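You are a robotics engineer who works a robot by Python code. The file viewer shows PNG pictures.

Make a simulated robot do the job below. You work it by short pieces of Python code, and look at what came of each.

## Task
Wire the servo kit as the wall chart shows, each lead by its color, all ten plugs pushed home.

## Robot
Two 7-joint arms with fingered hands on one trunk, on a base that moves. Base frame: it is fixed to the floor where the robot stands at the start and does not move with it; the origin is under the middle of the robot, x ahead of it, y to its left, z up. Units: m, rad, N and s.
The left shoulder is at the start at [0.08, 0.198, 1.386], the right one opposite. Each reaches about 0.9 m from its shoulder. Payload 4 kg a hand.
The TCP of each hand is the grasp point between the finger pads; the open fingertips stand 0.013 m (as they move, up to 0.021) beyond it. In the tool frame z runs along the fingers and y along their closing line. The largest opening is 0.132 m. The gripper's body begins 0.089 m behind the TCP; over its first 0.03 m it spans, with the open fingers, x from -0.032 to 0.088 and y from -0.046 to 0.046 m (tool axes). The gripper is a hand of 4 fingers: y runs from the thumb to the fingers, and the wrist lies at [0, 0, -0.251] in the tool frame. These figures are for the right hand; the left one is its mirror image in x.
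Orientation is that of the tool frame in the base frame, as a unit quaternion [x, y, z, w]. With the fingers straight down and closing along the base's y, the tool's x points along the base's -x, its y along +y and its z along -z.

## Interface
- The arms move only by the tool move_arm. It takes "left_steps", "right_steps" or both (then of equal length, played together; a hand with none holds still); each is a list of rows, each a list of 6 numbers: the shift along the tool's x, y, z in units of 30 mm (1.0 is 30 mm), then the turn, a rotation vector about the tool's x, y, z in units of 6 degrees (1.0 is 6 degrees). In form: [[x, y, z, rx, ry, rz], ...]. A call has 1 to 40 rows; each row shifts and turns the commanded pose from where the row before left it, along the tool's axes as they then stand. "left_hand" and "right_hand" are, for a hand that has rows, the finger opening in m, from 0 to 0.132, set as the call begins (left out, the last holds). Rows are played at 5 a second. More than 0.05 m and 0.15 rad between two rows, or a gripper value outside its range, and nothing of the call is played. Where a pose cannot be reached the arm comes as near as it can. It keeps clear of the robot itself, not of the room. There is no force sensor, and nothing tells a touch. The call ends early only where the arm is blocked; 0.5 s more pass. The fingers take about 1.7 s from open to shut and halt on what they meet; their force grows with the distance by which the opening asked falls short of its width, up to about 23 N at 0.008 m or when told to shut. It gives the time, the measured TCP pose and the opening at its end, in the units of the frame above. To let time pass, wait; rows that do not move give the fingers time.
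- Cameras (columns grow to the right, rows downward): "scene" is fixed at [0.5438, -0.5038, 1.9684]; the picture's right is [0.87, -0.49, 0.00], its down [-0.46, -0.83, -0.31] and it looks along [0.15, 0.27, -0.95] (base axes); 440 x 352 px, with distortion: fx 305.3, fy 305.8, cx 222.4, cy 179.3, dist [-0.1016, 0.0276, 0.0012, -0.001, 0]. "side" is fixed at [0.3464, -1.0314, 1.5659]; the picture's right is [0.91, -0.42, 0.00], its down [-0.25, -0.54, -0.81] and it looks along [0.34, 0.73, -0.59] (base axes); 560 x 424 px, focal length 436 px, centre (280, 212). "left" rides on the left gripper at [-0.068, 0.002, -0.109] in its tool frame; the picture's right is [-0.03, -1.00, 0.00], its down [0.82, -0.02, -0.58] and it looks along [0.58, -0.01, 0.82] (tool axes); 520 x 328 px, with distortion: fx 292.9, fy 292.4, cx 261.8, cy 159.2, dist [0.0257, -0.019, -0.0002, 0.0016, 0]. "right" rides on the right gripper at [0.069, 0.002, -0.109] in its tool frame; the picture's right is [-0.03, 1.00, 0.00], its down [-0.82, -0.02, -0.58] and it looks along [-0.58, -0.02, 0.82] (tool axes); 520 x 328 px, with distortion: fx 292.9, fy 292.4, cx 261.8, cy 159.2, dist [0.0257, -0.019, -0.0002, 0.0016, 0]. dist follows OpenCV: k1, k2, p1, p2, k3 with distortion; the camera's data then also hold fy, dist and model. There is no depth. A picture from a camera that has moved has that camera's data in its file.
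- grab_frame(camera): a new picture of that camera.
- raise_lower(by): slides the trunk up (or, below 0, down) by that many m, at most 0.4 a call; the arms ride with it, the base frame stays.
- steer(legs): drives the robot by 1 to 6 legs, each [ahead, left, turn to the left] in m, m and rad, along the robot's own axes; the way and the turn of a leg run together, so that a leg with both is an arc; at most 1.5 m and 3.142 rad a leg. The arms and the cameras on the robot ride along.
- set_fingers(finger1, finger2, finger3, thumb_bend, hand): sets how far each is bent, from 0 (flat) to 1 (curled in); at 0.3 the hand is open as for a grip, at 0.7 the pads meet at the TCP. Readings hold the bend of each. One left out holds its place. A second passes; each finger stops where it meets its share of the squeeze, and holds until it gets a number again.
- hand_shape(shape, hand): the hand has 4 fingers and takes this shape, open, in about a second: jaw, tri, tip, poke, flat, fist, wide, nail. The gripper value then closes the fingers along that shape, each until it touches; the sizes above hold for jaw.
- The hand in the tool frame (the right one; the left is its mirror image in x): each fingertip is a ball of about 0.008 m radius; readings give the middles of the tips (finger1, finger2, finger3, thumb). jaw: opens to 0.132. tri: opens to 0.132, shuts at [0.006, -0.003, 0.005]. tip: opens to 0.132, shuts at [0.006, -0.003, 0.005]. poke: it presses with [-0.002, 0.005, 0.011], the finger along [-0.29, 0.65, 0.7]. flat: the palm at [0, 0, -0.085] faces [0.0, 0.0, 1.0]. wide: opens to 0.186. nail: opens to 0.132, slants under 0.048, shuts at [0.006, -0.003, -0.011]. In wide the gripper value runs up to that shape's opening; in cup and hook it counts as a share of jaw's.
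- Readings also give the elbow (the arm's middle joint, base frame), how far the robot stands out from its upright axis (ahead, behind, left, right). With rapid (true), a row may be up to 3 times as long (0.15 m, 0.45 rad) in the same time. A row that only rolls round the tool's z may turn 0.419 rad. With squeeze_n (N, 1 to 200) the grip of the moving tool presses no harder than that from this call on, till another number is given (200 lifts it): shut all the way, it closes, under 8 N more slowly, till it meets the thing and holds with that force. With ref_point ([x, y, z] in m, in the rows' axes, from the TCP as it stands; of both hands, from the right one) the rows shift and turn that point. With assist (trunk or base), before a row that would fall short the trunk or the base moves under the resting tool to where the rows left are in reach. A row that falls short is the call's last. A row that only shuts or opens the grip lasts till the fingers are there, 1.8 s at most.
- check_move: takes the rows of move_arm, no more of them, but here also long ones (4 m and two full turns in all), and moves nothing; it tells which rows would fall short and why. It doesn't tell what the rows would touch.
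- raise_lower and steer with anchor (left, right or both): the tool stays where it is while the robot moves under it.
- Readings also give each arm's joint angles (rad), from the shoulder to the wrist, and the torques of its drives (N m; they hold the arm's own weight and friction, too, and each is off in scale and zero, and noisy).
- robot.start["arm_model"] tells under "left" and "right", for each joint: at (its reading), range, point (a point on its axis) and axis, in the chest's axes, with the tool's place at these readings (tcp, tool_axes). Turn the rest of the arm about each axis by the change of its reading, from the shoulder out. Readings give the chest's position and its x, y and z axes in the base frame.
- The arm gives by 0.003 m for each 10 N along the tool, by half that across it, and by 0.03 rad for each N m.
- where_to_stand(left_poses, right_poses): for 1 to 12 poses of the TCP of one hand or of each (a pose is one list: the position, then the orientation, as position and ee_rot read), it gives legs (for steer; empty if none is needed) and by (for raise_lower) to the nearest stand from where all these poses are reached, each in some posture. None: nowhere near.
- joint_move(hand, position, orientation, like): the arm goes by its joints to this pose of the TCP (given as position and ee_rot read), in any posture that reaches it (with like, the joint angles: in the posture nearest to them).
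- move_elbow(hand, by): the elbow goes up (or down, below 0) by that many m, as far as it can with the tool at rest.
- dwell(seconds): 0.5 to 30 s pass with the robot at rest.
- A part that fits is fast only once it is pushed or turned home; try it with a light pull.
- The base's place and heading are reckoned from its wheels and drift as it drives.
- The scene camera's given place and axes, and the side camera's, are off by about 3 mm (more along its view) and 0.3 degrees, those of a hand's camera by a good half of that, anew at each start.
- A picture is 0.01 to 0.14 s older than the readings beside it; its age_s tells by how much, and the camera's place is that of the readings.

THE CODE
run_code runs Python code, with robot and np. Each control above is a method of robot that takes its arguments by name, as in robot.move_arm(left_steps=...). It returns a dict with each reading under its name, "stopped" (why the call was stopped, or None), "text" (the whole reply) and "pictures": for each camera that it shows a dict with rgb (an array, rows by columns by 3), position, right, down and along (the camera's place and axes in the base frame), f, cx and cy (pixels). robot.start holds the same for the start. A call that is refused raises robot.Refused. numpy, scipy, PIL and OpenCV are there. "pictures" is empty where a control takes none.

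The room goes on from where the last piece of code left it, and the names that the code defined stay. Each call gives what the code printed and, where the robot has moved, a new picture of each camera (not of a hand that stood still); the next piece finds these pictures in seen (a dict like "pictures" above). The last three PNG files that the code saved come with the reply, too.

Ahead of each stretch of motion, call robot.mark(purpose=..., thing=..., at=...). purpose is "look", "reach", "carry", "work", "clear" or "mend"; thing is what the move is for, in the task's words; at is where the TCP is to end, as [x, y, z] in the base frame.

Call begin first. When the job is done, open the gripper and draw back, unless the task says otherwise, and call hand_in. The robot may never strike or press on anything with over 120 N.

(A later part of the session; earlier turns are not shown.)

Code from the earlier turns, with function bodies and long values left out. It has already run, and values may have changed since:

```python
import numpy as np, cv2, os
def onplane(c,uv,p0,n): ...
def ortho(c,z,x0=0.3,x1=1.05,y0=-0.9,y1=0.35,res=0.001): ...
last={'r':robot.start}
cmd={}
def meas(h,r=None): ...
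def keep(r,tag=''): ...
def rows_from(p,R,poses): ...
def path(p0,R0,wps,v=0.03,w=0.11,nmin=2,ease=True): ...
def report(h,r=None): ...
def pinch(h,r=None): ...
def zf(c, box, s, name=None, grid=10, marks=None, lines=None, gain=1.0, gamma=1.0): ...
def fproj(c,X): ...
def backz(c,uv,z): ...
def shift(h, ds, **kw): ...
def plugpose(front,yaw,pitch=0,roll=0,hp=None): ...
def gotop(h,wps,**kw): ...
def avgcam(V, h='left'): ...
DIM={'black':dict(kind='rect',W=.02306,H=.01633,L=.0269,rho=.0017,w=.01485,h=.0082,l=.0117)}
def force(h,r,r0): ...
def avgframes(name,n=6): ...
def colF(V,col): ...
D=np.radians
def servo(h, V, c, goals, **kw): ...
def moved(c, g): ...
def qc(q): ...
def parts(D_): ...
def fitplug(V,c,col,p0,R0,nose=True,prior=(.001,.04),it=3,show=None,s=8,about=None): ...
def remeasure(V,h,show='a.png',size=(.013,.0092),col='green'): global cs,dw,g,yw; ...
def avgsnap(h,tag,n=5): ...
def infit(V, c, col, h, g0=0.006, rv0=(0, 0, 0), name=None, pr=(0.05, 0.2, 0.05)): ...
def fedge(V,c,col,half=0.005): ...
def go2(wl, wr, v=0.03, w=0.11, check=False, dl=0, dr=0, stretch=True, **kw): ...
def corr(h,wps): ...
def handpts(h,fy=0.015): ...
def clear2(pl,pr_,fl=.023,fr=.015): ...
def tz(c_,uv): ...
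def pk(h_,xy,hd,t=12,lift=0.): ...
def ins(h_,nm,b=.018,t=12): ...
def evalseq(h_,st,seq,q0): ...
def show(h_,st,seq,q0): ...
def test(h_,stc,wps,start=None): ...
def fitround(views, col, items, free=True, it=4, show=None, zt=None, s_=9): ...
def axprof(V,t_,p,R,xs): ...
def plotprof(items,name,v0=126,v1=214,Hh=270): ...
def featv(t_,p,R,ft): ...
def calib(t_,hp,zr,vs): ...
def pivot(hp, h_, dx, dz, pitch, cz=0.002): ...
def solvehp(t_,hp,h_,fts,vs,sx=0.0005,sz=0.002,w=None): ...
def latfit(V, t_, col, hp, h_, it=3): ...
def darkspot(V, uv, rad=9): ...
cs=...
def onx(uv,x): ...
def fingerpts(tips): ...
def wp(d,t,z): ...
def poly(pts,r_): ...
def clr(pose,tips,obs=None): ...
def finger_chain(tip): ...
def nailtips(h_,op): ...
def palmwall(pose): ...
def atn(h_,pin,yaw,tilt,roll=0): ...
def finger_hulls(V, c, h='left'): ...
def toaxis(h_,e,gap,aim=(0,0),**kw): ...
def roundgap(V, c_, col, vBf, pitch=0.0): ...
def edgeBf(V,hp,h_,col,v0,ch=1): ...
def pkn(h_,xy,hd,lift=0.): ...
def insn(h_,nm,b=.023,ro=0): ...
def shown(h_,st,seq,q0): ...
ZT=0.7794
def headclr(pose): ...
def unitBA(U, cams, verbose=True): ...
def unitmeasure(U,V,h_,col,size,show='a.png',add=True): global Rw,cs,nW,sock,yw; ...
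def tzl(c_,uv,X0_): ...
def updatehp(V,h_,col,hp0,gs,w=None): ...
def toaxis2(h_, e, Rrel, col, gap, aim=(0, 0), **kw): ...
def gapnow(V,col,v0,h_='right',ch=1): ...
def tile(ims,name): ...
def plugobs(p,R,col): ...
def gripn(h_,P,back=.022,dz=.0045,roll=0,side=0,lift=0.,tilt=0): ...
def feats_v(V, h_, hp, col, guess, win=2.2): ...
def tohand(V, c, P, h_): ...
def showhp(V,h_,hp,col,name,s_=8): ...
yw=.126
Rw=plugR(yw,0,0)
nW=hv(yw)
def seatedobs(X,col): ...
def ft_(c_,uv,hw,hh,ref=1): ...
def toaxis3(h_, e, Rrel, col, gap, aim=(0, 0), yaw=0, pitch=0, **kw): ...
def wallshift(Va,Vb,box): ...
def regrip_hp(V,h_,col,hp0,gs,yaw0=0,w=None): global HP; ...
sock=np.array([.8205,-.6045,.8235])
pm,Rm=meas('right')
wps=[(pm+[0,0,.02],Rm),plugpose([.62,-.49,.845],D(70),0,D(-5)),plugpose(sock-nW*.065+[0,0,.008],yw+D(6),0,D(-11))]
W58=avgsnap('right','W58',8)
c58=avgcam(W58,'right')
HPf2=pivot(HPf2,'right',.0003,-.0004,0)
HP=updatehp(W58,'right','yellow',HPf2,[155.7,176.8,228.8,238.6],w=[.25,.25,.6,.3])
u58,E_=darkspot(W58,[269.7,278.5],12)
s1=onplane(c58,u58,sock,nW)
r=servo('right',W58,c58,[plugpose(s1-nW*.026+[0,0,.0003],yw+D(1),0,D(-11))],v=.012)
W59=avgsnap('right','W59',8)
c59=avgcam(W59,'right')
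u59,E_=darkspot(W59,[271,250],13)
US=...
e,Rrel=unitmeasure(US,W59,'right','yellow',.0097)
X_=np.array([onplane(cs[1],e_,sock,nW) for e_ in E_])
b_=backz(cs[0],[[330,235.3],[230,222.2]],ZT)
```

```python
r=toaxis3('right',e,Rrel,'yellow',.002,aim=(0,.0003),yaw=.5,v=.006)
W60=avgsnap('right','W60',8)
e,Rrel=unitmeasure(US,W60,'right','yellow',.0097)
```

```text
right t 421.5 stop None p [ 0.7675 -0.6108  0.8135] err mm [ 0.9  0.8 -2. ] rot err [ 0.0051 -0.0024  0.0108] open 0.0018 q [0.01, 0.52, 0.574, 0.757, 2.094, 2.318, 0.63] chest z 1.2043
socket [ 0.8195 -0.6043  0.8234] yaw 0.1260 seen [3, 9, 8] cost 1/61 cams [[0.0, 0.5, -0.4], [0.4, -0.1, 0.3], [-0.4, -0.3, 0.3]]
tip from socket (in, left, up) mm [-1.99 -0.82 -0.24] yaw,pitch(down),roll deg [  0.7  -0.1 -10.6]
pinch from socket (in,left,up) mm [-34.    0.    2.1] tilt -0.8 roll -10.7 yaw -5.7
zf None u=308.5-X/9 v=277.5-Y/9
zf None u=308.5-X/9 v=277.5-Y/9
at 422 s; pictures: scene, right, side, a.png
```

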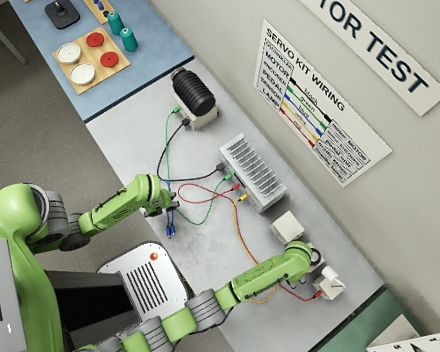

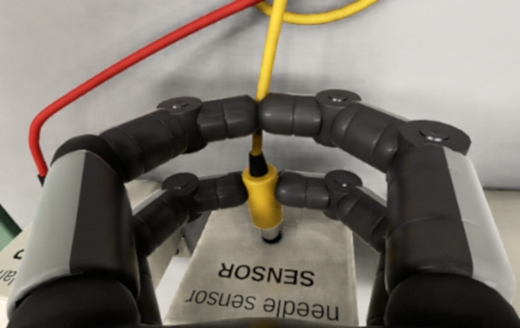

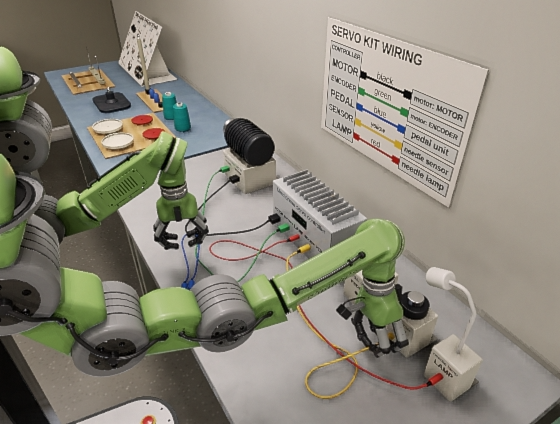

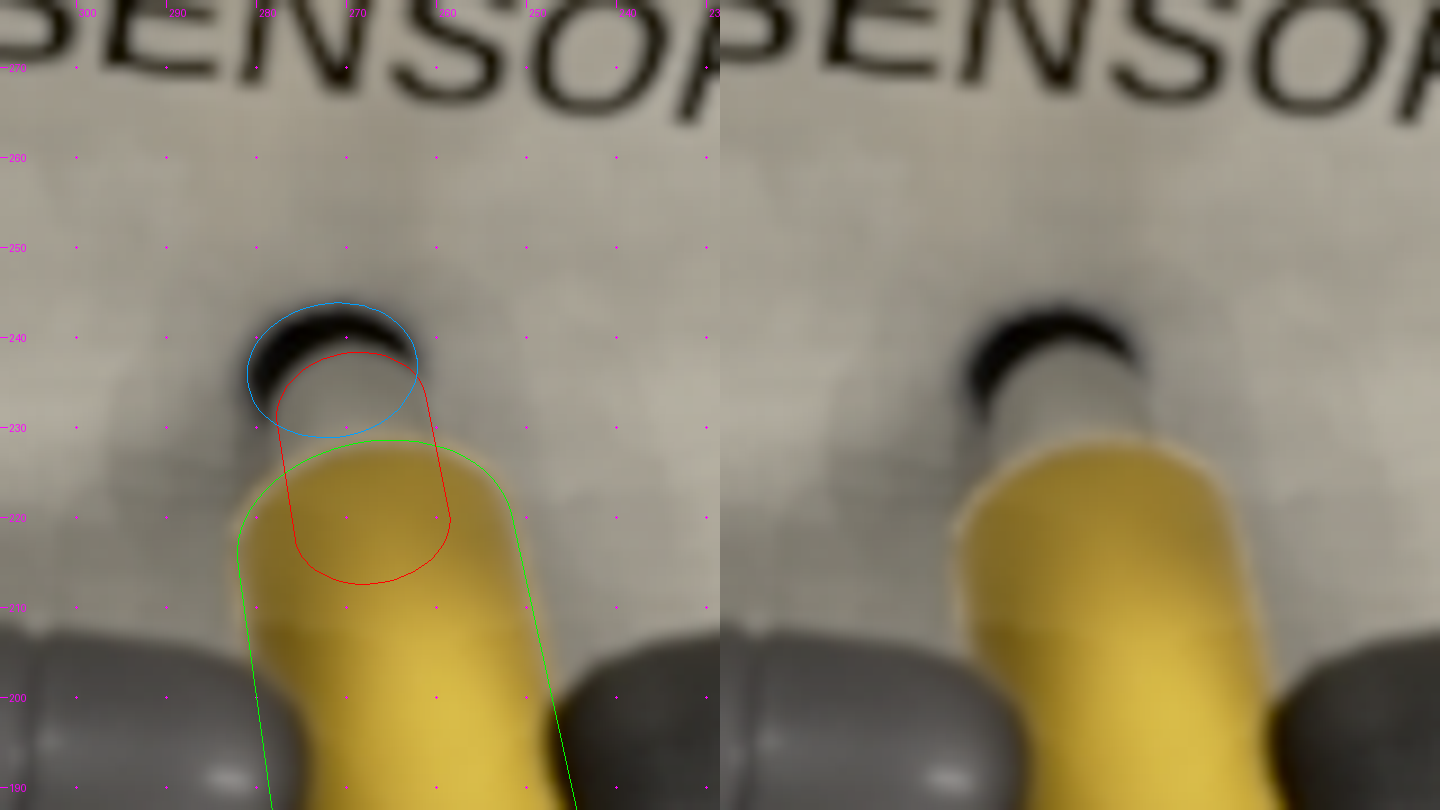

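```python
robot.mark(purpose='work',thing='yellow plug into the needle sensor socket',at=(meas('right')[0]+nW*.012).tolist())
r0=last['r'];p0_=pinch('right')
r=shift('right',[Rw@[.0006,.0008,.0004],Rw@[.004,.0009,.0006],Rw@[.011,.0009,.0011]],v=.0035)
W61=avgsnap('right','W61');print('moved',np.round(1e3*Rw.T@(pinch('right')-p0_),2),'F',force('right',r,r0))
e,Rrel=unitmeasure(US,W61,'right','yellow',.0097,add=False);print(feats_v(W61,'right',HP,'yellow',[155.3,176.5,228]))
```

```text
right t 423.1 stop None p [ 0.7754 -0.6096  0.8161] err mm [-2.  -0.3 -0.5] rot err [ 0.0051 -0.0024  0.0108] open 0.0017 q [0.007, 0.578, 0.525, 0.728, 2.119, 2.285, 0.661] chest z 1.2038
pinch [ 0.7933 -0.6071  0.827 ]
moved [7.99 0.2  2.6 ] F [ 7.2 -0.   1.5]
socket [ 0.8198 -0.6045  0.8233] yaw 0.1261 seen [3, 9, 8, 8] cost 2/83 cams [[0.1, 0.3, -0.2], [0.6, -0.2, 0.3], [-0.2, -0.4, 0.4], [-0.3, 0.3, -0.2]]
tip from socket (in, left, up) mm [6.07 0.16 0.67] yaw,pitch(down),roll deg [  0.7  -0.1 -10.5]
pinch from socket (in,left,up) mm [-25.9   1.    3. ] tilt -0.8 roll -10.6 yaw -5.7
zf None u=308.5-X/9 v=277.5-Y/9
zf None u=308.5-X/9 v=277.5-Y/9
[154.02 175.55 229.38]
at 423 s; pictures: scene, right, side, a.png
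```

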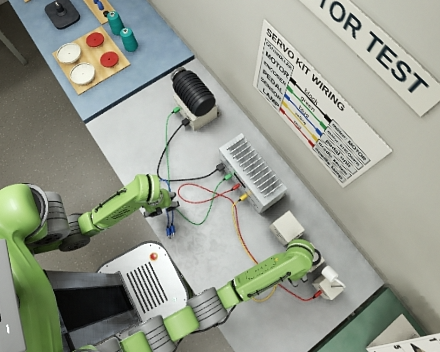

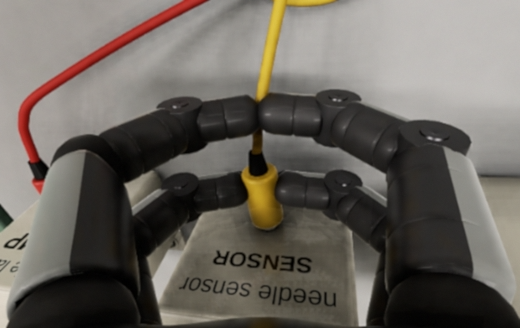

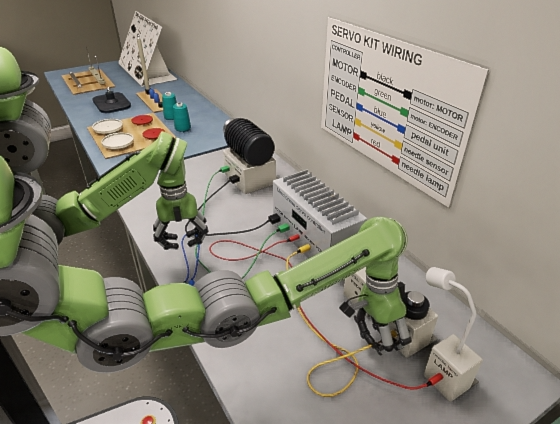

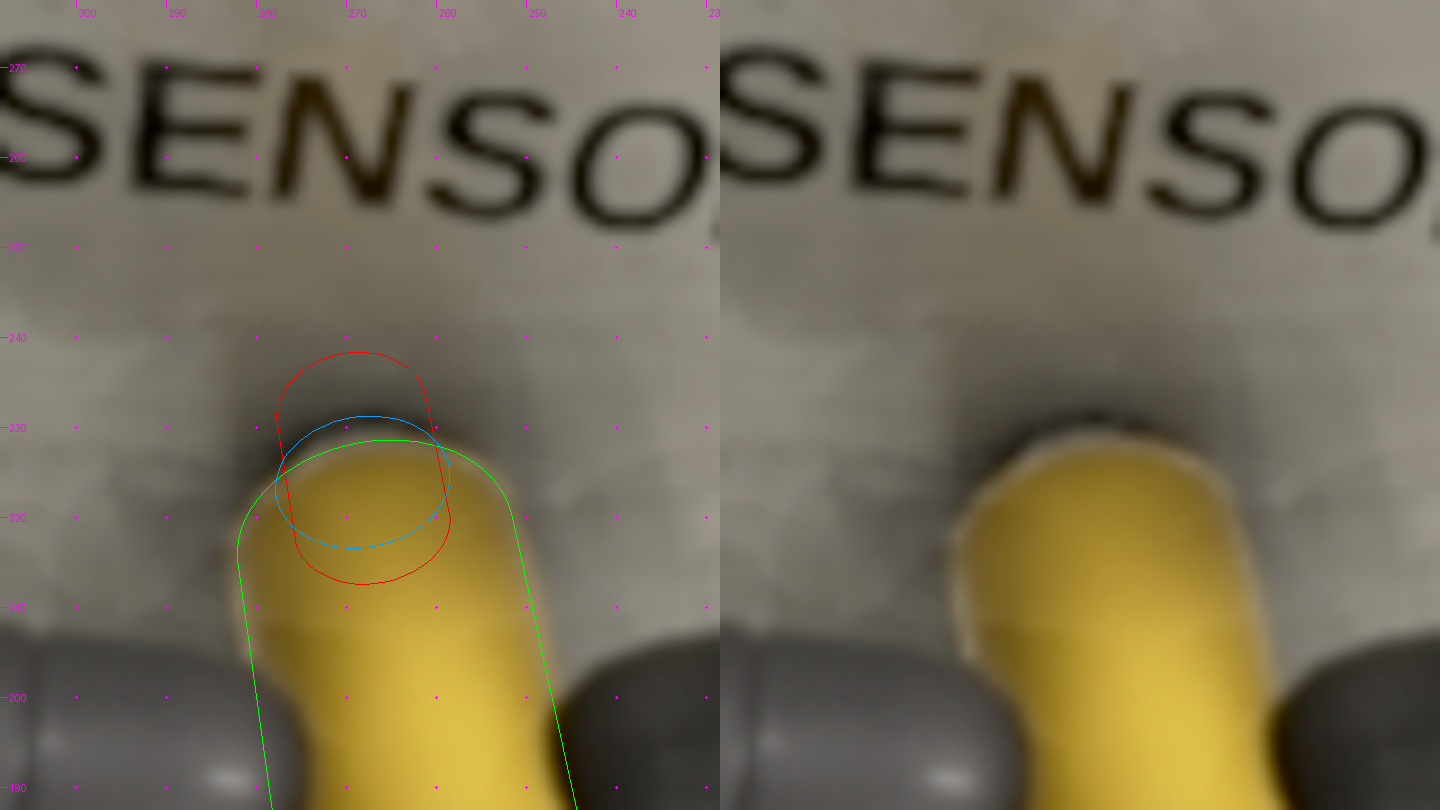

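```python
r=shift('right',[Rw@[.0078,0,.0007]],v=.0035)
W62=avgsnap('right','W62');print('moved',np.round(1e3*Rw.T@(pinch('right')-p0_),2),'F',force('right',r,r0))
e,Rrel=unitmeasure(US,W62,'right','yellow',.0097,add=False);print(feats_v(W62,'right',HP,'yellow',[153.5,175,226.5]),gapnow(W62,'yellow',226.5,ch=0))
```

```text
right t 424.5 stop None p [ 0.7807 -0.6086  0.8151] err mm [-4.4 -0.3 -2.2] rot err [ 0.0051 -0.0026  0.0088] open 0.0017 q [0.005, 0.62, 0.489, 0.707, 2.136, 2.26, 0.682] chest z 1.2031
pinch [ 0.7986 -0.6061  0.826 ]
moved [13.37  0.49  1.6 ] F [14.8 -1.1 -0.1]
socket [ 0.8193 -0.6044  0.8234] yaw 0.1257 seen [3, 9, 8, 7] cost 2/81 cams [[0.0, 0.3, -0.4], [0.4, -0.2, 0.2], [-0.5, -0.4, 0.2], [0.1, 0.3, 0.2]]
tip from socket (in, left, up) mm [11.97  0.45  0.73] yaw,pitch(down),roll deg [  0.6  -0.1 -10.5]
pinch from socket (in,left,up) mm [-20.    1.3   3.1] tilt -0.8 roll -10.6 yaw -5.8
zf None u=308.5-X/9 v=277.5-Y/9
zf None u=308.5-X/9 v=277.5-Y/9
[153.47 175.02 224.69] (224.45, 0.42)
at 424 s; pictures: scene, right, side, a.png
```

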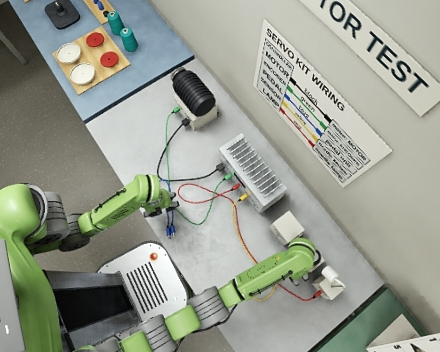

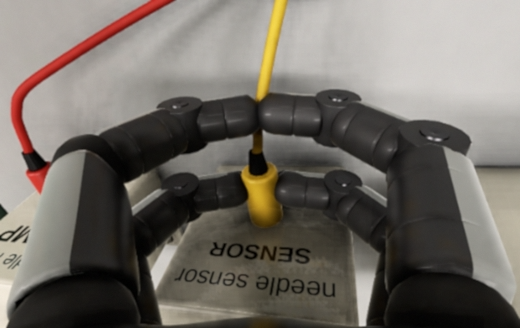

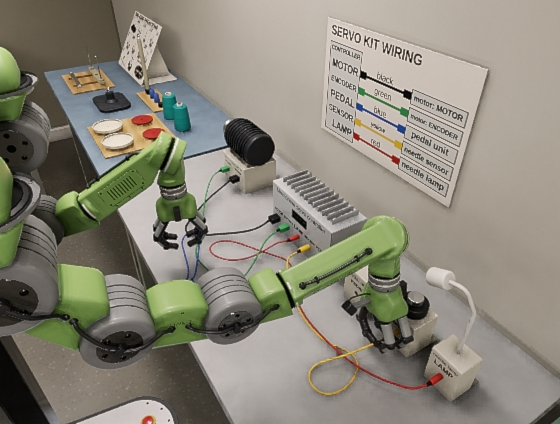

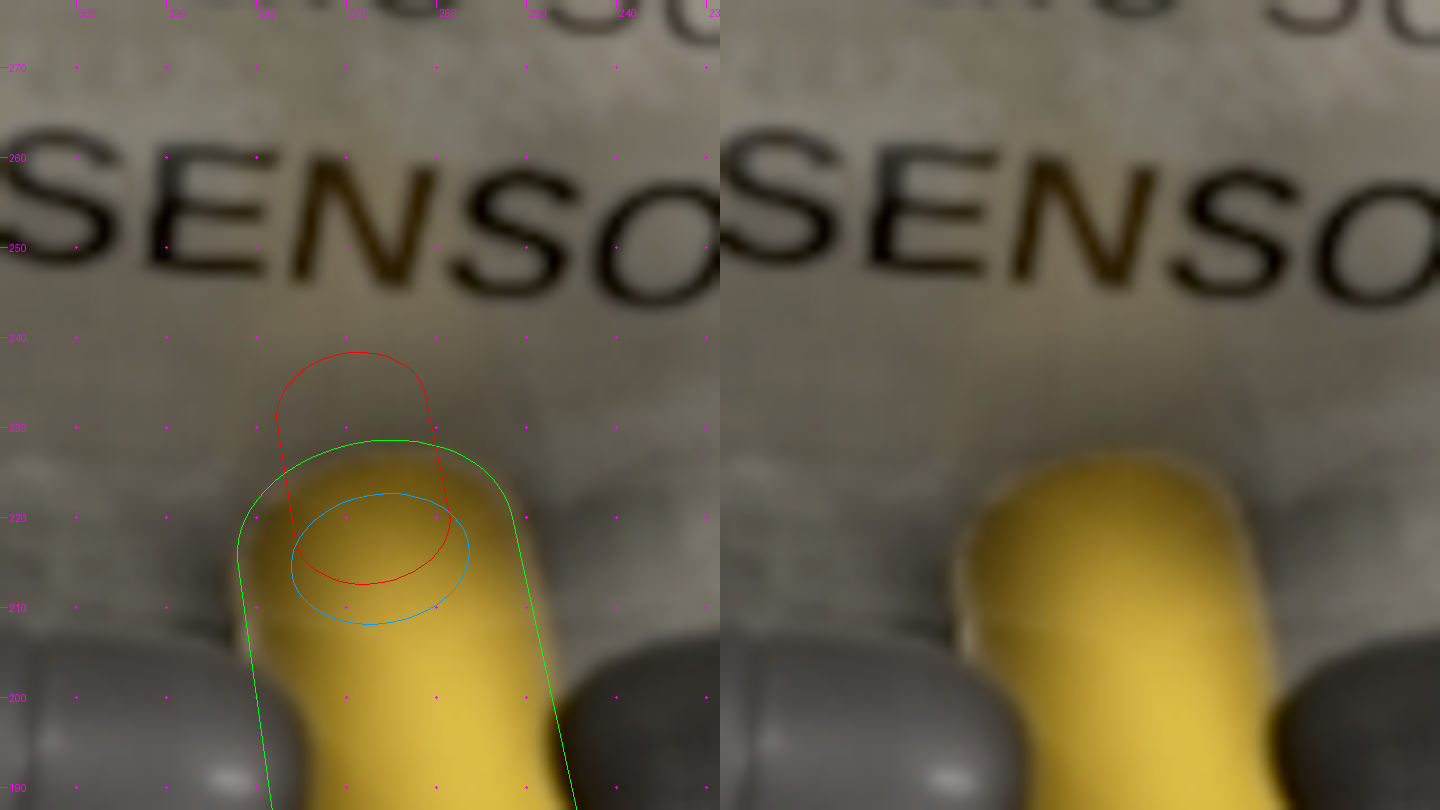

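```python
print('gap with the edge read by eye',1e3*roundgap(W62,cs[-1],'yellow',227.2))
r=shift('right',[Rw@[.002,0,.0001]],v=.003)
W63=avgsnap('right','W63');print('moved',np.round(1e3*Rw.T@(pinch('right')-p0_),2),'F',force('right',r,r0))
e,Rrel=unitmeasure(US,W63,'right','yellow',.0097,add=False);print(feats_v(W63,'right',HP,'yellow',[153.5,175]))
print('text shift',wallshift(W62,W63,(232,238,305,264)),'front shift',wallshift(W62,W63,(250,215,280,232)),'boot shift',wallshift(W62,W63,(246,148,270,182)))
```

```text
gap with the edge read by eye -1.4447672880287925
right t 425.0 stop None p [ 0.781  -0.6084  0.8151] err mm [-6.1 -0.3 -2.3] rot err [ 0.0032 -0.0048  0.007 ] open 0.0017 q [0.005, 0.627, 0.482, 0.703, 2.14, 2.255, 0.688] chest z 1.2028
pinch [ 0.7989 -0.6059  0.826 ]
moved [13.67  0.64  1.64] F [18.  -0.9  0.2]
socket [ 0.8193 -0.6045  0.8234] yaw 0.1256 seen [3, 9, 8, 6] cost 2/79 cams [[-0.0, 0.3, -0.4], [0.4, -0.2, 0.2], [-0.5, -0.5, 0.2], [0.1, 0.4, 0.1]]
tip from socket (in, left, up) mm [12.3   0.56  0.78] yaw,pitch(down),roll deg [  0.5  -0.2 -10.6]
pinch from socket (in,left,up) mm [-19.7   1.5   3.1] tilt -0.8 roll -10.7 yaw -5.9
zf None u=308.5-X/9 v=277.5-Y/9
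zf None u=308.5-X/9 v=277.5-Y/9
[153.06 174.53]
text shift [-0.42 -0.6   0.99] front shift [-0.28 -0.74  0.98] boot shift [-0.11 -0.52  1.  ]
at 425 s; pictures: scene, side, a.png
```

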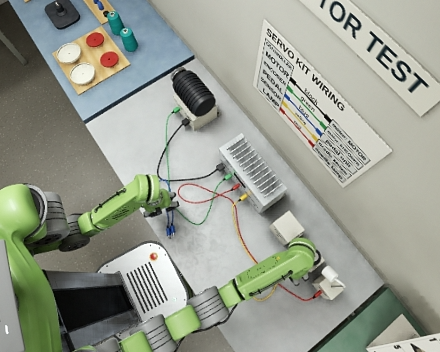

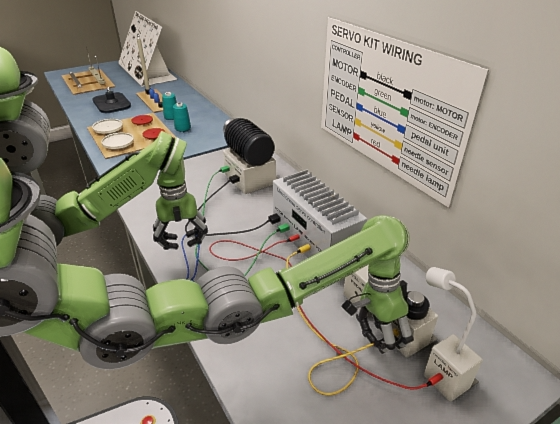

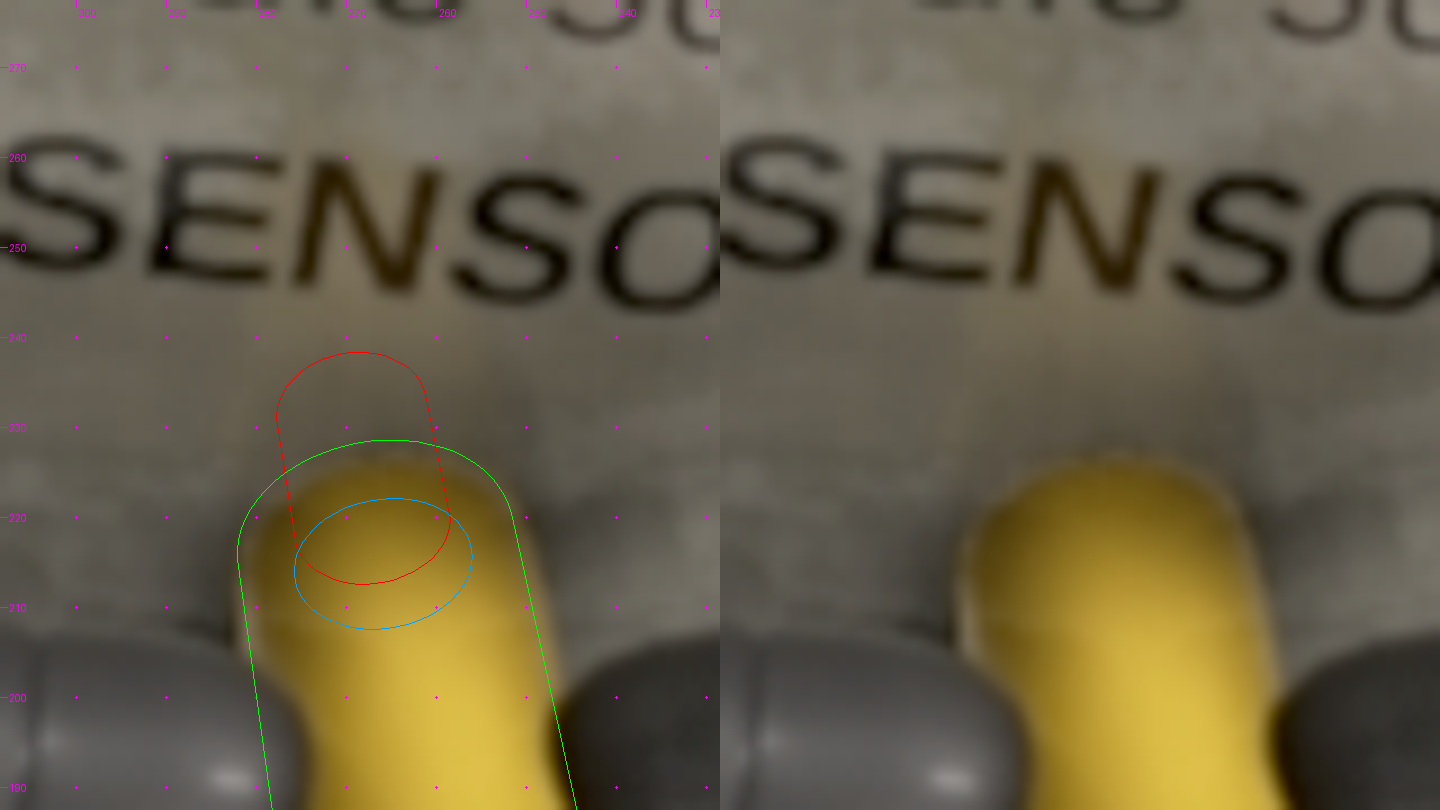

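```python
robot.mark(purpose='work',thing='light pull on the yellow plug in the needle sensor',at=(meas('right')[0]-nW*.001).tolist())
r=shift('right',[Rw@[-.0105,-.0002,-.0009]],v=.0035)
W64=avgsnap('right','W64');print('moved',np.round(1e3*Rw.T@(pinch('right')-p0_),2),'F',force('right',r,r0))
e,Rrel=unitmeasure(US,W64,'right','yellow',.0097,add=False);print(feats_v(W64,'right',HP,'yellow',[155,176.5]))
print('text shift',wallshift(W63,W64,(232,238,305,264)),'boot shift',wallshift(W63,W64,(246,148,270,182)))
S_=avgframes('scene',10);S2_=avgframes('side',8);VL4=avgsnap('left','VL4',16);cL=avgcam(VL4,'left')
ortho(S_,ZT+.006,.33,.85,-.55,.15,.0006).save('b.png')
ortho(cL,ZT+.004,.38,.60,-.36,-.10,.00025).save('c.png')
```

```text
right t 426.4 stop None p [ 0.78   -0.6087  0.8144] err mm [ 3.3  0.9 -2.1] rot err [ 0.001  -0.0026  0.0088] open 0.0017 q [0.005, 0.588, 0.522, 0.721, 2.114, 2.288, 0.663] chest z 1.2048
pinch [ 0.7979 -0.6062  0.8253]
moved [12.67  0.53  0.89] F [-7.9 -0.1  2.6]
socket [ 0.8193 -0.6043  0.8233] yaw 0.1260 seen [3, 9, 8, 7] cost 2/81 cams [[0.0, 0.5, -0.5], [0.5, -0.1, 0.1], [-0.3, -0.4, 0.1], [-0.1, 0.1, 0.7]]
tip from socket (in, left, up) mm [11.16  0.61  0.95] yaw,pitch(down),roll deg [  0.6  -0.  -10.7]
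pinch from socket (in,left,up) mm [-20.8   1.5   3.3] tilt -0.9 roll -10.9 yaw -5.8
zf None u=308.5-X/9 v=277.5-Y/9
zf None u=308.5-X/9 v=277.5-Y/9
[155.91 176.97]
text shift [0.12 1.32 0.96] boot shift [0.67 2.36 0.99]
at 426 s; pictures: scene, side, a.png, b.png, c.png
```

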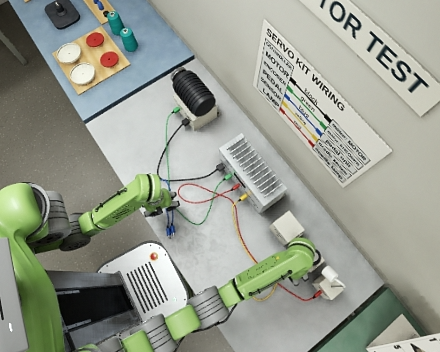

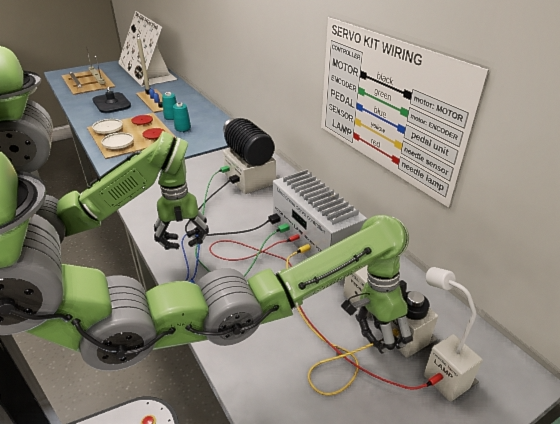

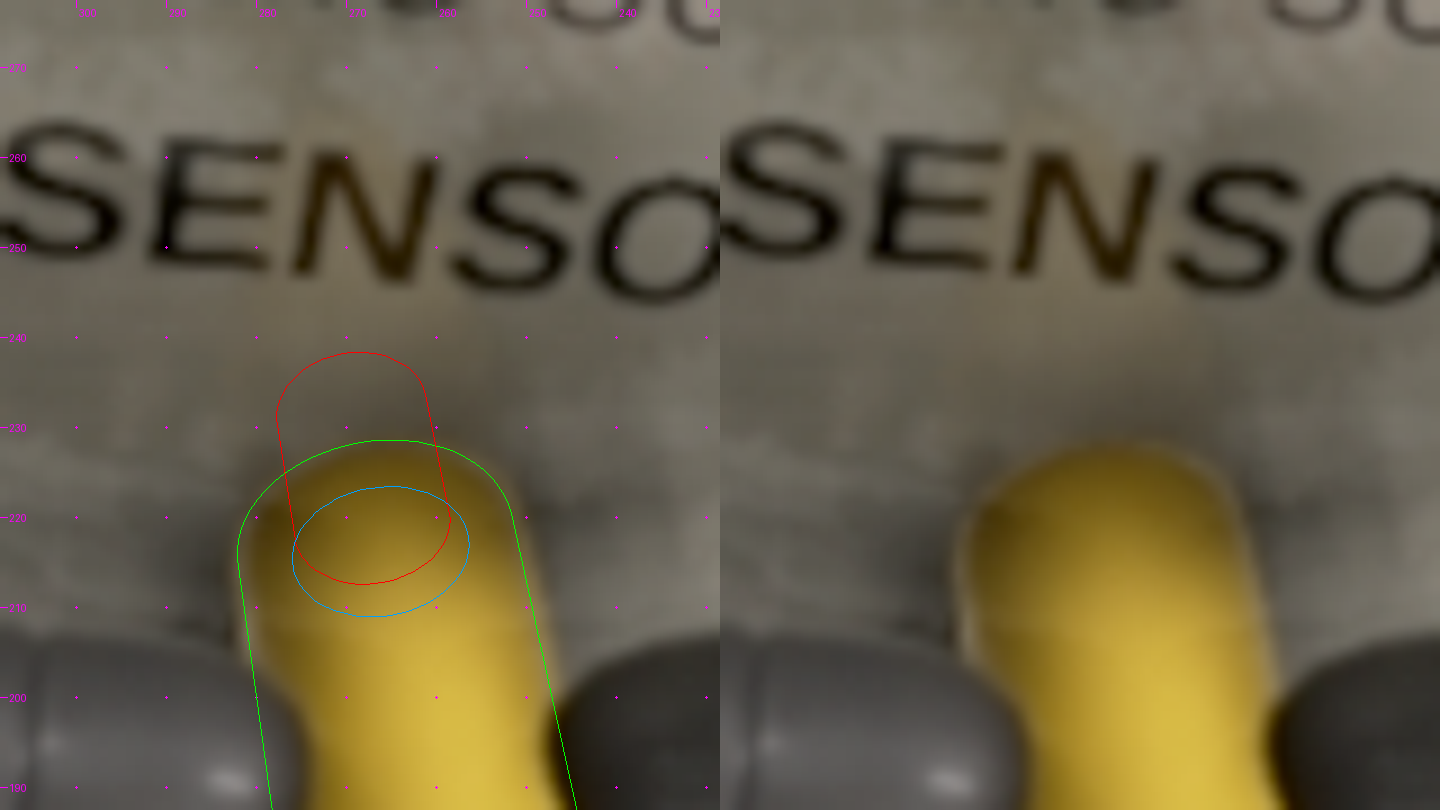

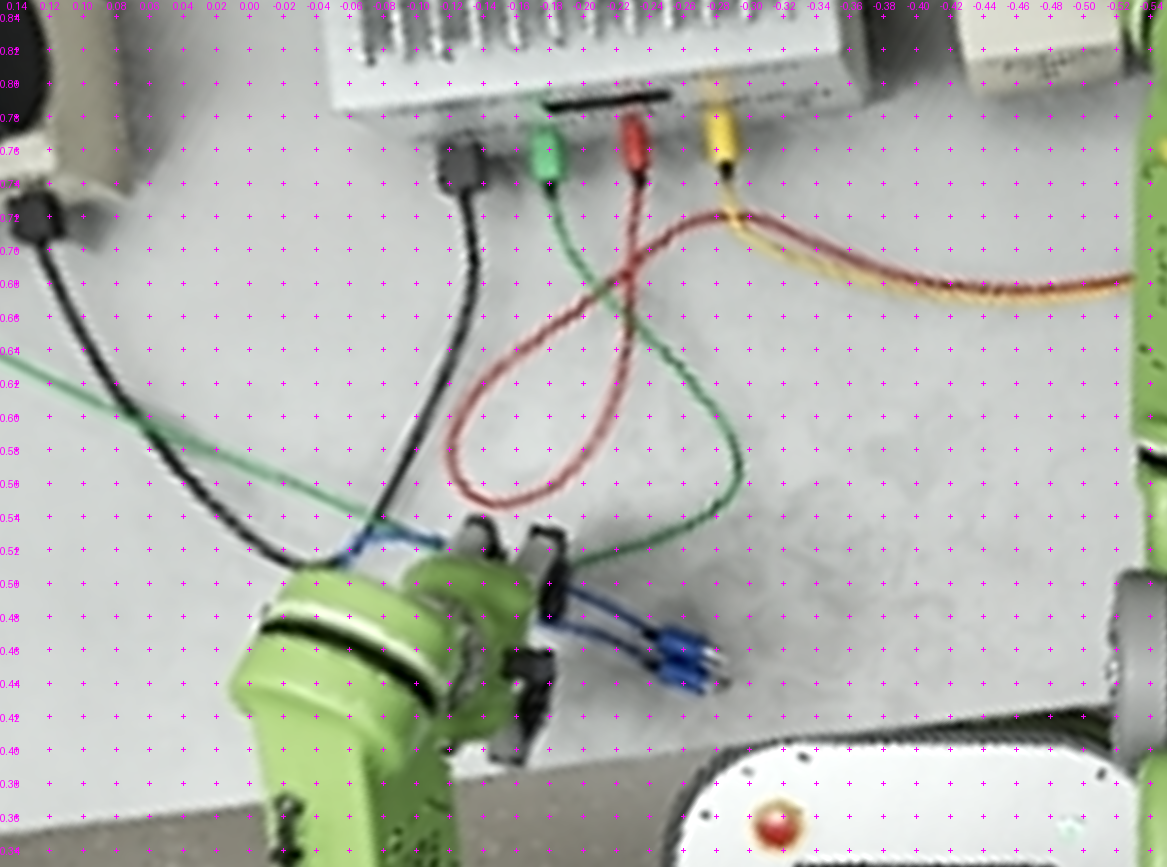

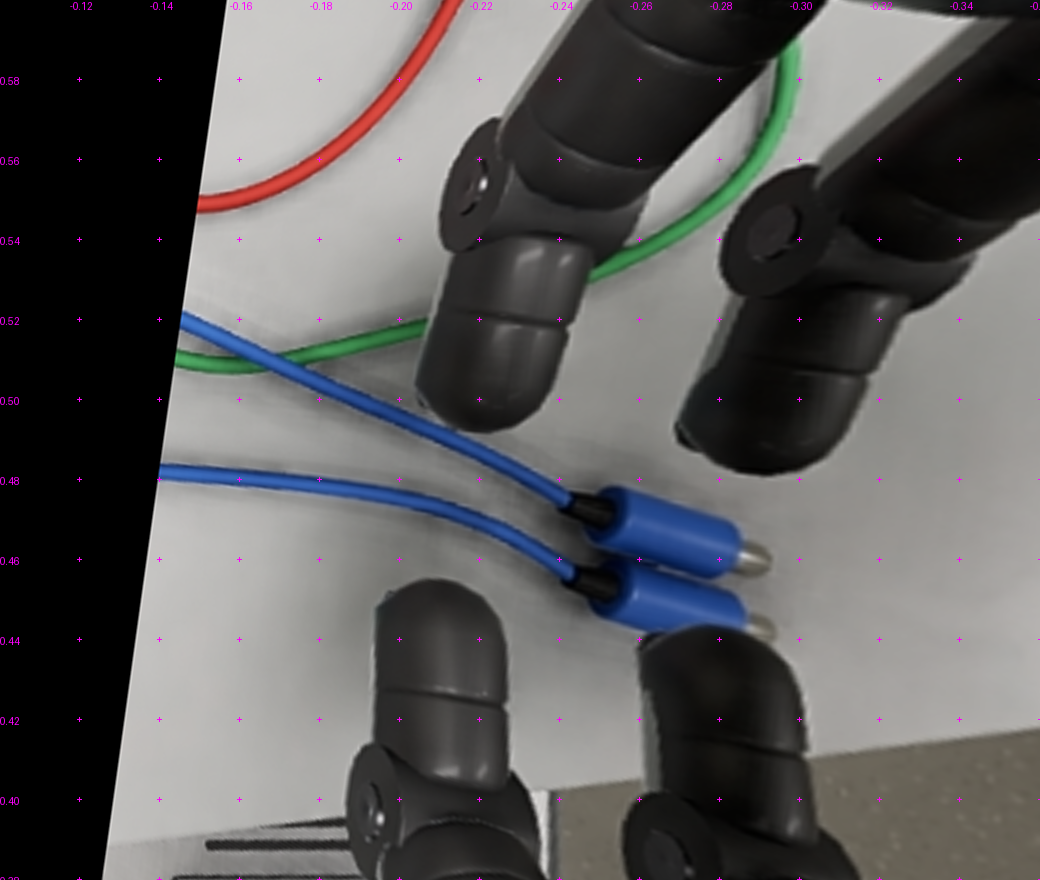

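```python
pc,Rc=cmd['right'];upv=-Rc[:,2]
w1=[(pc+upv*.016-nW*.001,Rc),(pc+upv*.035-nW*.05,Rc),atn('right',[.60,-.715,.905],D(5),D(0),D(0))]
print([headclr(w_) for w_ in w1])
robot.mark(purpose='clear',thing='yellow plug in the needle sensor',at=w1[-1][0].tolist())
ps=path(pc,Rc,w1[:2],v=.016);ps=ps[:-2];ps+=path(*ps[-1],w1[2:],v=.028,ease=False)[:-1]
ps+=[(w1[2][0]+(ps[-1][0]-w1[2][0])*.3,w1[2][1]),w1[2]]
print(np.round([1e3*np.linalg.norm(b[0]-a[0]) for a,b in zip([(pc,Rc)]+ps,ps)],1))
rows=[[0.]*6]*2+rows_from(pc,Rc,ps)
print(robot.check_move(right_steps=rows)['text'])
r=keep(robot.move_arm(right_steps=rows,right_hand=.022,squeeze_n=200));cmd['right']=ps[-1];report('right')
W65=avgsnap('right','W65')
zf(W65,(0,100,520,328),3,'b.png',grid=0,gamma=.8)
```

```text
[26, 58, 193]
[ 5.4  9.7  8.3 11.4 15.2 25.4 25.4 25.4 25.4 25.4 25.4 25.4 17.8  7.6]
every row is in reach
right fingertips at the last pose, as now bent (base frame): [[0.564, -0.714, 0.903], [0.599, -0.703, 0.905], [0.602, -0.728, 0.904], [0.565, -0.726, 0.903]]
right t 430.7 stop None p [ 0.5826 -0.7184  0.893 ] err mm [ 0.5 -1.8 -1. ] rot err [-0.0039 -0.0022  0.0068] open 0.0226 q [0.405, -0.349, 1.641, 0.744, 1.937, 2.759, -0.127] chest z 1.2096
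zf b.png u=519.5-X/3 v=327.5-Y/3
at 431 s; pictures: scene, right, side, b.png
```

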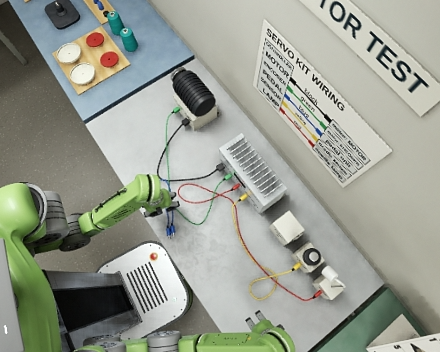

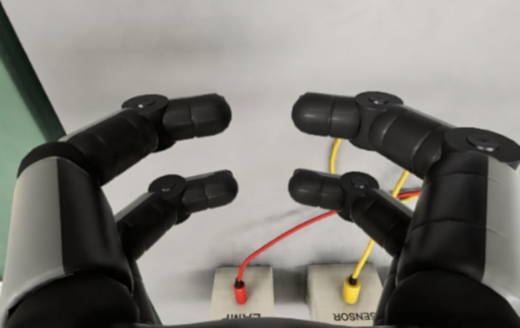

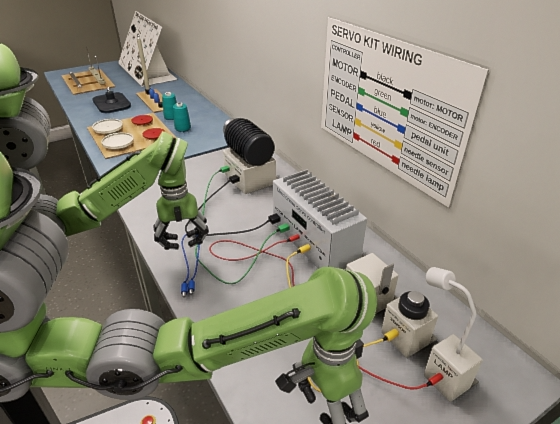

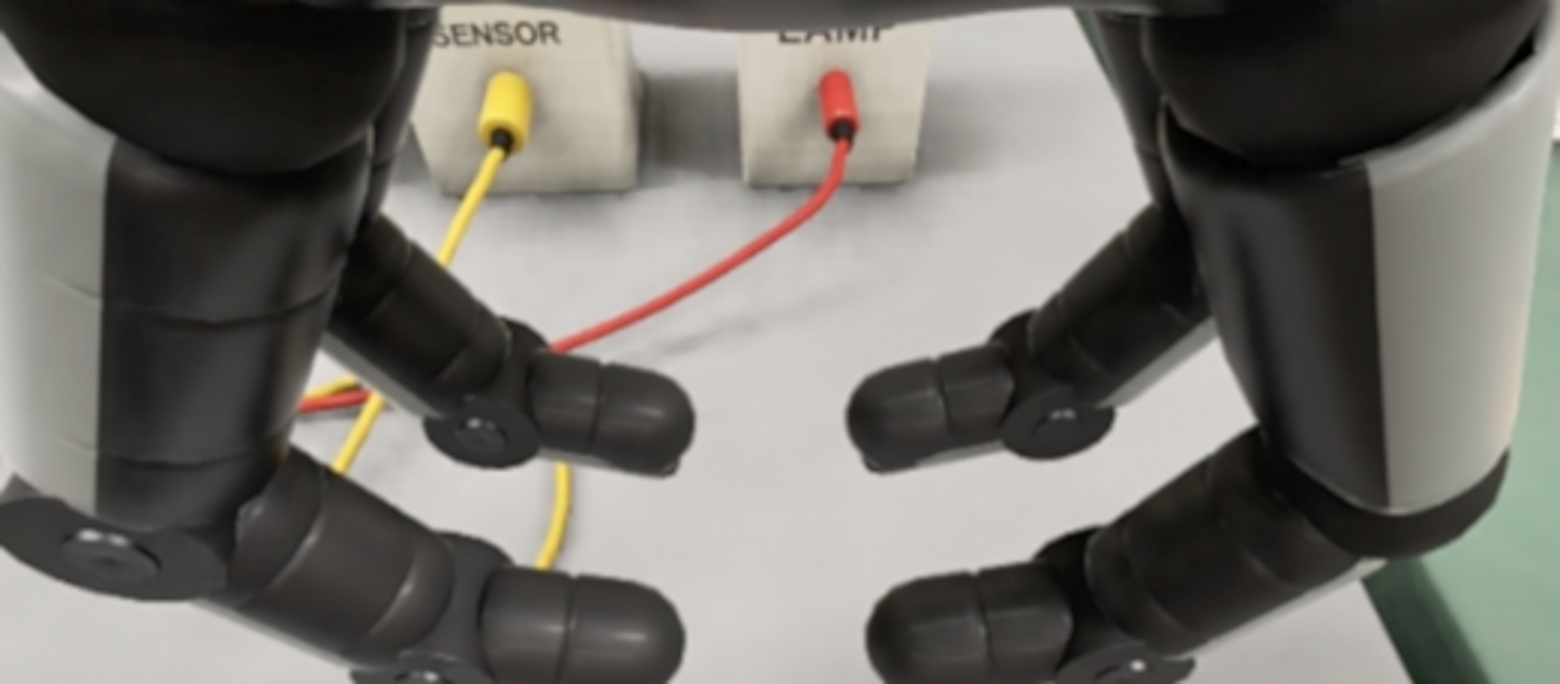

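```python
VL5=avgsnap('left','VL5',16);cL=avgcam(VL5,'left');print(last['r']['left_position'])
DIM['blue']=dict(DIM['yellow'])
PB=fitround([(VL5,cL,'left',[0,1])],'blue',[(np.array([.4634,-.2772]),D(-106.6)),(np.array([.445,-.2783]),D(-105.3))],show='a.png',it=6,free=False)
F_=colF(VL5,'blue');Fg=colF(VL5,'green')
def trace(F_,u0,vs,w=5):
    out=[];u=u0
    for v in vs:
        us=np.arange(int(u)-w,int(u)+w+1);s=np.clip(F_[v,us]-15,0,None)
        if s.sum()<30: continue
        u=(us*s).sum()/s.sum();out.append((u,v))
    return np.array(out)
t1=trace(F_,268,range(148,5,-3));t2=trace(F_,245,range(152,5,-3));tg=trace(Fg,322,range(92,5,-3),6)
def cordz(n): return np.maximum(.00225,.0072-np.arange(n)*.0004)
C1=np.array([backz(cL,[u],ZT+z)[0] for u,z in zip(t1,cordz(len(t1)))]);C2=np.array([backz(cL,[u],ZT+z)[0] for u,z in zip(t2,cordz(len(t2)))]);CG=backz(cL,tg,ZT+.002)
print(np.round(C1[::4],4));print(np.round(C2[::4],4));print(np.round(CG[::4],4))
zf(VL5,(200,20,360,220),5,'b.png',marks=np.vstack([t1[::3],t2[::3],tg[::3]]),gamma=.8,grid=20)
```

```text
[0.4762, -0.1866, 0.8639]
blue W,L,rho [15.   30.1   1.41] pts [89, 59] rms 0.72 [([0.4635, -0.2769, 0.7869], -106.7), ([0.4451, -0.2777, 0.7869], -107.0)]
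zf a.png u=285.5-X/9 v=213.5-Y/9
[[ 0.4762 -0.2386  0.7866]
 [ 0.4817 -0.2297  0.785 ]
 [ 0.4864 -0.2212  0.7834]
 [ 0.4907 -0.2129  0.7818]
 [ 0.4944 -0.2043  0.7816]
 [ 0.4979 -0.196   0.7816]
 [ 0.5012 -0.1881  0.7816]
 [ 0.5045 -0.1807  0.7816]
 [ 0.5076 -0.1736  0.7816]
 [ 0.5108 -0.1668  0.7816]
 [ 0.5137 -0.1604  0.7816]
 [ 0.5166 -0.1542  0.7816]]
[[ 0.4582 -0.2397  0.7866]
 [ 0.4642 -0.2307  0.785 ]
 [ 0.4689 -0.222   0.7834]
 [ 0.4723 -0.2135  0.7818]
 [ 0.4747 -0.2045  0.7816]
 [ 0.4764 -0.1958  0.7816]
 [ 0.4777 -0.1875  0.7816]
 [ 0.4787 -0.1796  0.7816]
 [ 0.4795 -0.172   0.7816]
 [ 0.4802 -0.1648  0.7816]
 [ 0.4808 -0.1579  0.7816]
 [ 0.4814 -0.1513  0.7816]
 [ 0.4818 -0.145   0.7816]]
[[ 0.5172 -0.2018  0.7814]
 [ 0.5151 -0.193   0.7814]
 [ 0.5132 -0.1846  0.7814]
 [ 0.5116 -0.1767  0.7814]
 [ 0.5083 -0.1636  0.7814]
 [ 0.509  -0.157   0.7814]
 [ 0.5097 -0.1506  0.7814]]
zf b.png u=359.5-X/5 v=219.5-Y/5
at 431 s; pictures: a.png, b.png
```

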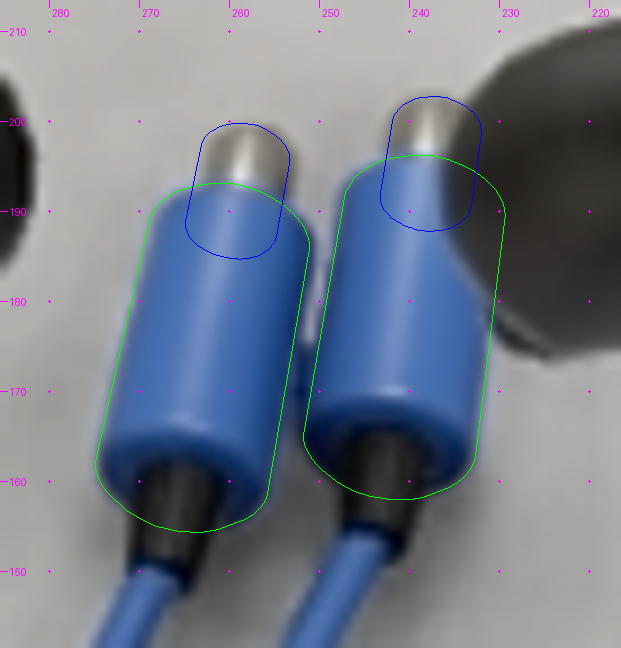

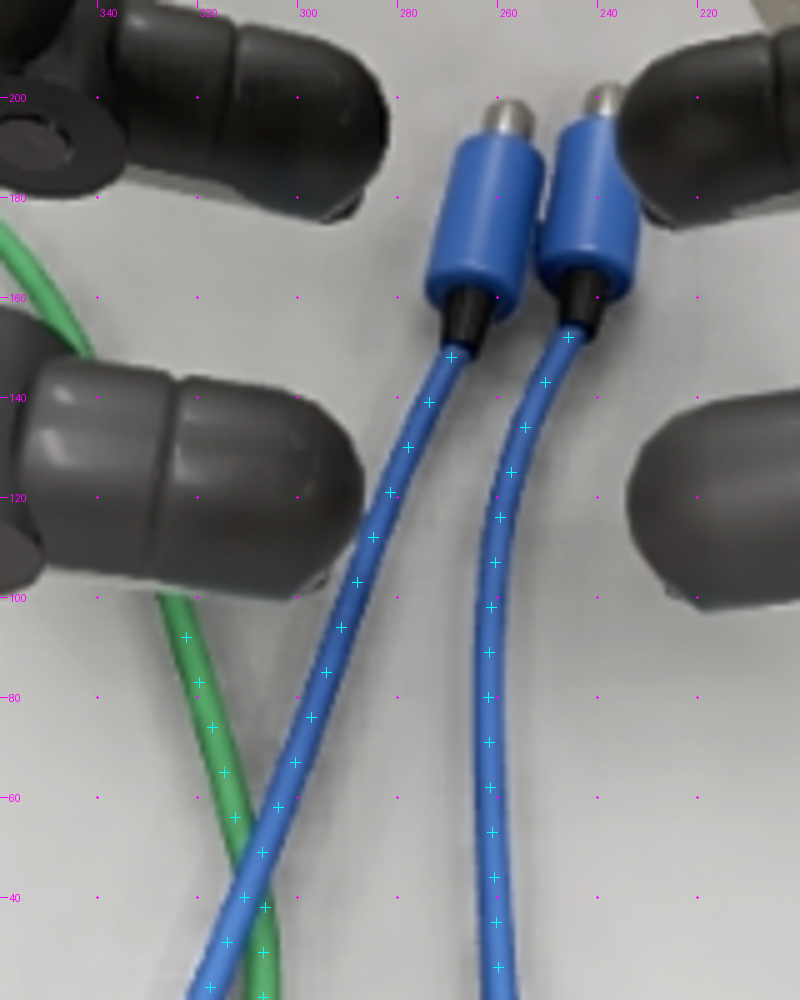

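```python
B1,B2=PB
def cordobs(C,r_=.0022):
    t=np.linspace(0,len(C)-1,3*len(C));return np.c_[np.stack([np.interp(t,np.arange(len(C)),C[:,k]) for k in range(3)],1),np.full(len(t),r_)]
def plugobs2(p,R,col):
    D_=DIM[col];o=[]
    for x in np.linspace(-D_['L']+.0014,-.0014,12):
        for a in np.linspace(0,2*np.pi,20,endpoint=False): o.append(np.r_[p+R@[x,(D_['W']/2-.0014)*np.cos(a),(D_['W']/2-.0014)*np.sin(a)],.0014])
    o+=[np.r_[p+R[:,0]*x,r_] for x,r_ in((-.031,.0039),(-.034,.0035),(-.037,.0031),(-.039,.0028),(.003,.0042),(.006,.0042))];return np.array(o)
OBB={'B1':plugobs2(*B1,'blue'),'B2':plugobs2(*B2,'blue'),'c1':cordobs(C1),'c2':cordobs(C2)}
def bootgrip(P,back,side,z,hd,roll,lift=0): q=P[0]+P[1]@[-back,side,0];q[2]=ZT+z+lift;return atn('left',q,D(hd),0,D(roll))
for back in(.0375,.039):
  for side in(.0005,.0015):
    for ro in(-5,-8):
        print(back,side,ro,clr(bootgrip(B1,back,side,.0112,-113,ro),nailtips('left',.010),OBB))
gotop('left',[bootgrip(B1,.041,.0015,.0112,-113,-7,.025),bootgrip(B1,.038,.0015,.0112,-113,-7)],check=True)
print(last['r']['text'])
```

```text
0.0375 0.0005 -5 {'B1': (1, 2), 'B2': (-2, 1), 'c1': (2, 3), 'c2': (-4, 1), 'wall': 221, 'low': [4.0, 4.0, 1.8, 1.8]}
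0.0375 0.0005 -8 {'B1': (1, 2), 'B2': (-2, 1), 'c1': (1, 3), 'c2': (-4, 1), 'wall': 220, 'low': [4.7, 4.7, 1.1, 1.1]}
0.0375 0.0015 -5 {'B1': (1, 1), 'B2': (-2, 1), 'c1': (2, 3), 'c2': (-4, 1), 'wall': 220, 'low': [4.0, 4.0, 1.8, 1.8]}
0.0375 0.0015 -8 {'B1': (1, 1), 'B2': (-1, 1), 'c1': (2, 3), 'c2': (-3, 1), 'wall': 219, 'low': [4.7, 4.7, 1.1, 1.1]}
0.039 0.0005 -5 {'B1': (2, 2), 'B2': (-1, 1), 'c1': (2, 3), 'c2': (-4, 1), 'wall': 220, 'low': [4.0, 4.0, 1.8, 1.8]}
0.039 0.0005 -8 {'B1': (2, 2), 'B2': (-1, 1), 'c1': (1, 3), 'c2': (-4, 1), 'wall': 219, 'low': [4.7, 4.7, 1.1, 1.1]}
0.039 0.0015 -5 {'B1': (1, 1), 'B2': (-1, 1), 'c1': (2, 3), 'c2': (-4, 1), 'wall': 219, 'low': [4.0, 4.0, 1.8, 1.8]}
0.039 0.0015 -8 {'B1': (2, 1), 'B2': (0, 1), 'c1': (2, 3), 'c2': (-3, 1), 'wall': 218, 'low': [4.7, 4.7, 1.1, 1.1]}
6 rows every row is in reach
left fingertips at the last pose, as now bent (base frame): [[0.474, -0.201, 0.793], [0.46, -0.234, 0.794], [0.493, -0.248, 0.789], [0.507, -0.214, 0.789]]
clock: 430.7
left_position: [0.4762, -0.1866, 0.8639]
left_ee_rot: [-0.646, 0.763, -0.002, -0.001]
left_opening: 0.0199
left_shape: nail
left_bend: [0.7, 0.7, 0.7, 0.54]
left_fingertips: [[-0.0193, 0.0185, -0.0101], [0.0175, 0.0185, -0.0115], [0.0181, -0.0177, -0.0114], [-0.0185, -0.0171, -0.0112]]
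left_joint angles: [-0.08, -1.019, 1.611, 1.477, 1.831, 2.88, -1.4]
left_joint torques: [-0.07, 2.78, 10.96, 7.03, -0.21, 0.13, 0.08]
left_elbow: [0.1872, -0.1624, 1.0048]
right_position: [0.5826, -0.7184, 0.893]
right_ee_rot: [-0.047, 0.999, -0.002, 0.001]
right_opening: 0.0226
right_shape: nail
right_bend: [0.69, 0.69, 0.69, 0.53]
right_fingertips: [[0.0176, 0.0186, -0.0116], [-0.0175, 0.0187, -0.0115], [-0.0182, -0.0189, -0.011], [0.019, -0.0193, -0.0112]]
right_joint angles: [0.405, -0.349, 1.641, 0.744, 1.937, 2.759, -0.127]
right_joint torques: [-0.65, 10.38, 14.13, 5.91, -0.12, -0.03, -0.07]
right_elbow: [0.3142, -0.6049, 1.0384]
right joints allow a turn about the tool's z of: [3.142, -2.793]
trunk travel left (down, up): [-0.615, 0.225]
robot x, y, heading: [0.1282, -0.3611, 0.004]
stands out: [0.5, 0.275, 0.275, 0.429]
chest position: [0.1312, -0.3618, 1.2096]
chest axes: [[1.0, 0.0022, -0.0013], [-0.0022, 1.0, 0.0004], [0.0013, -0.0004, 1.0]]
at 431 s; pictures: scene, side
```

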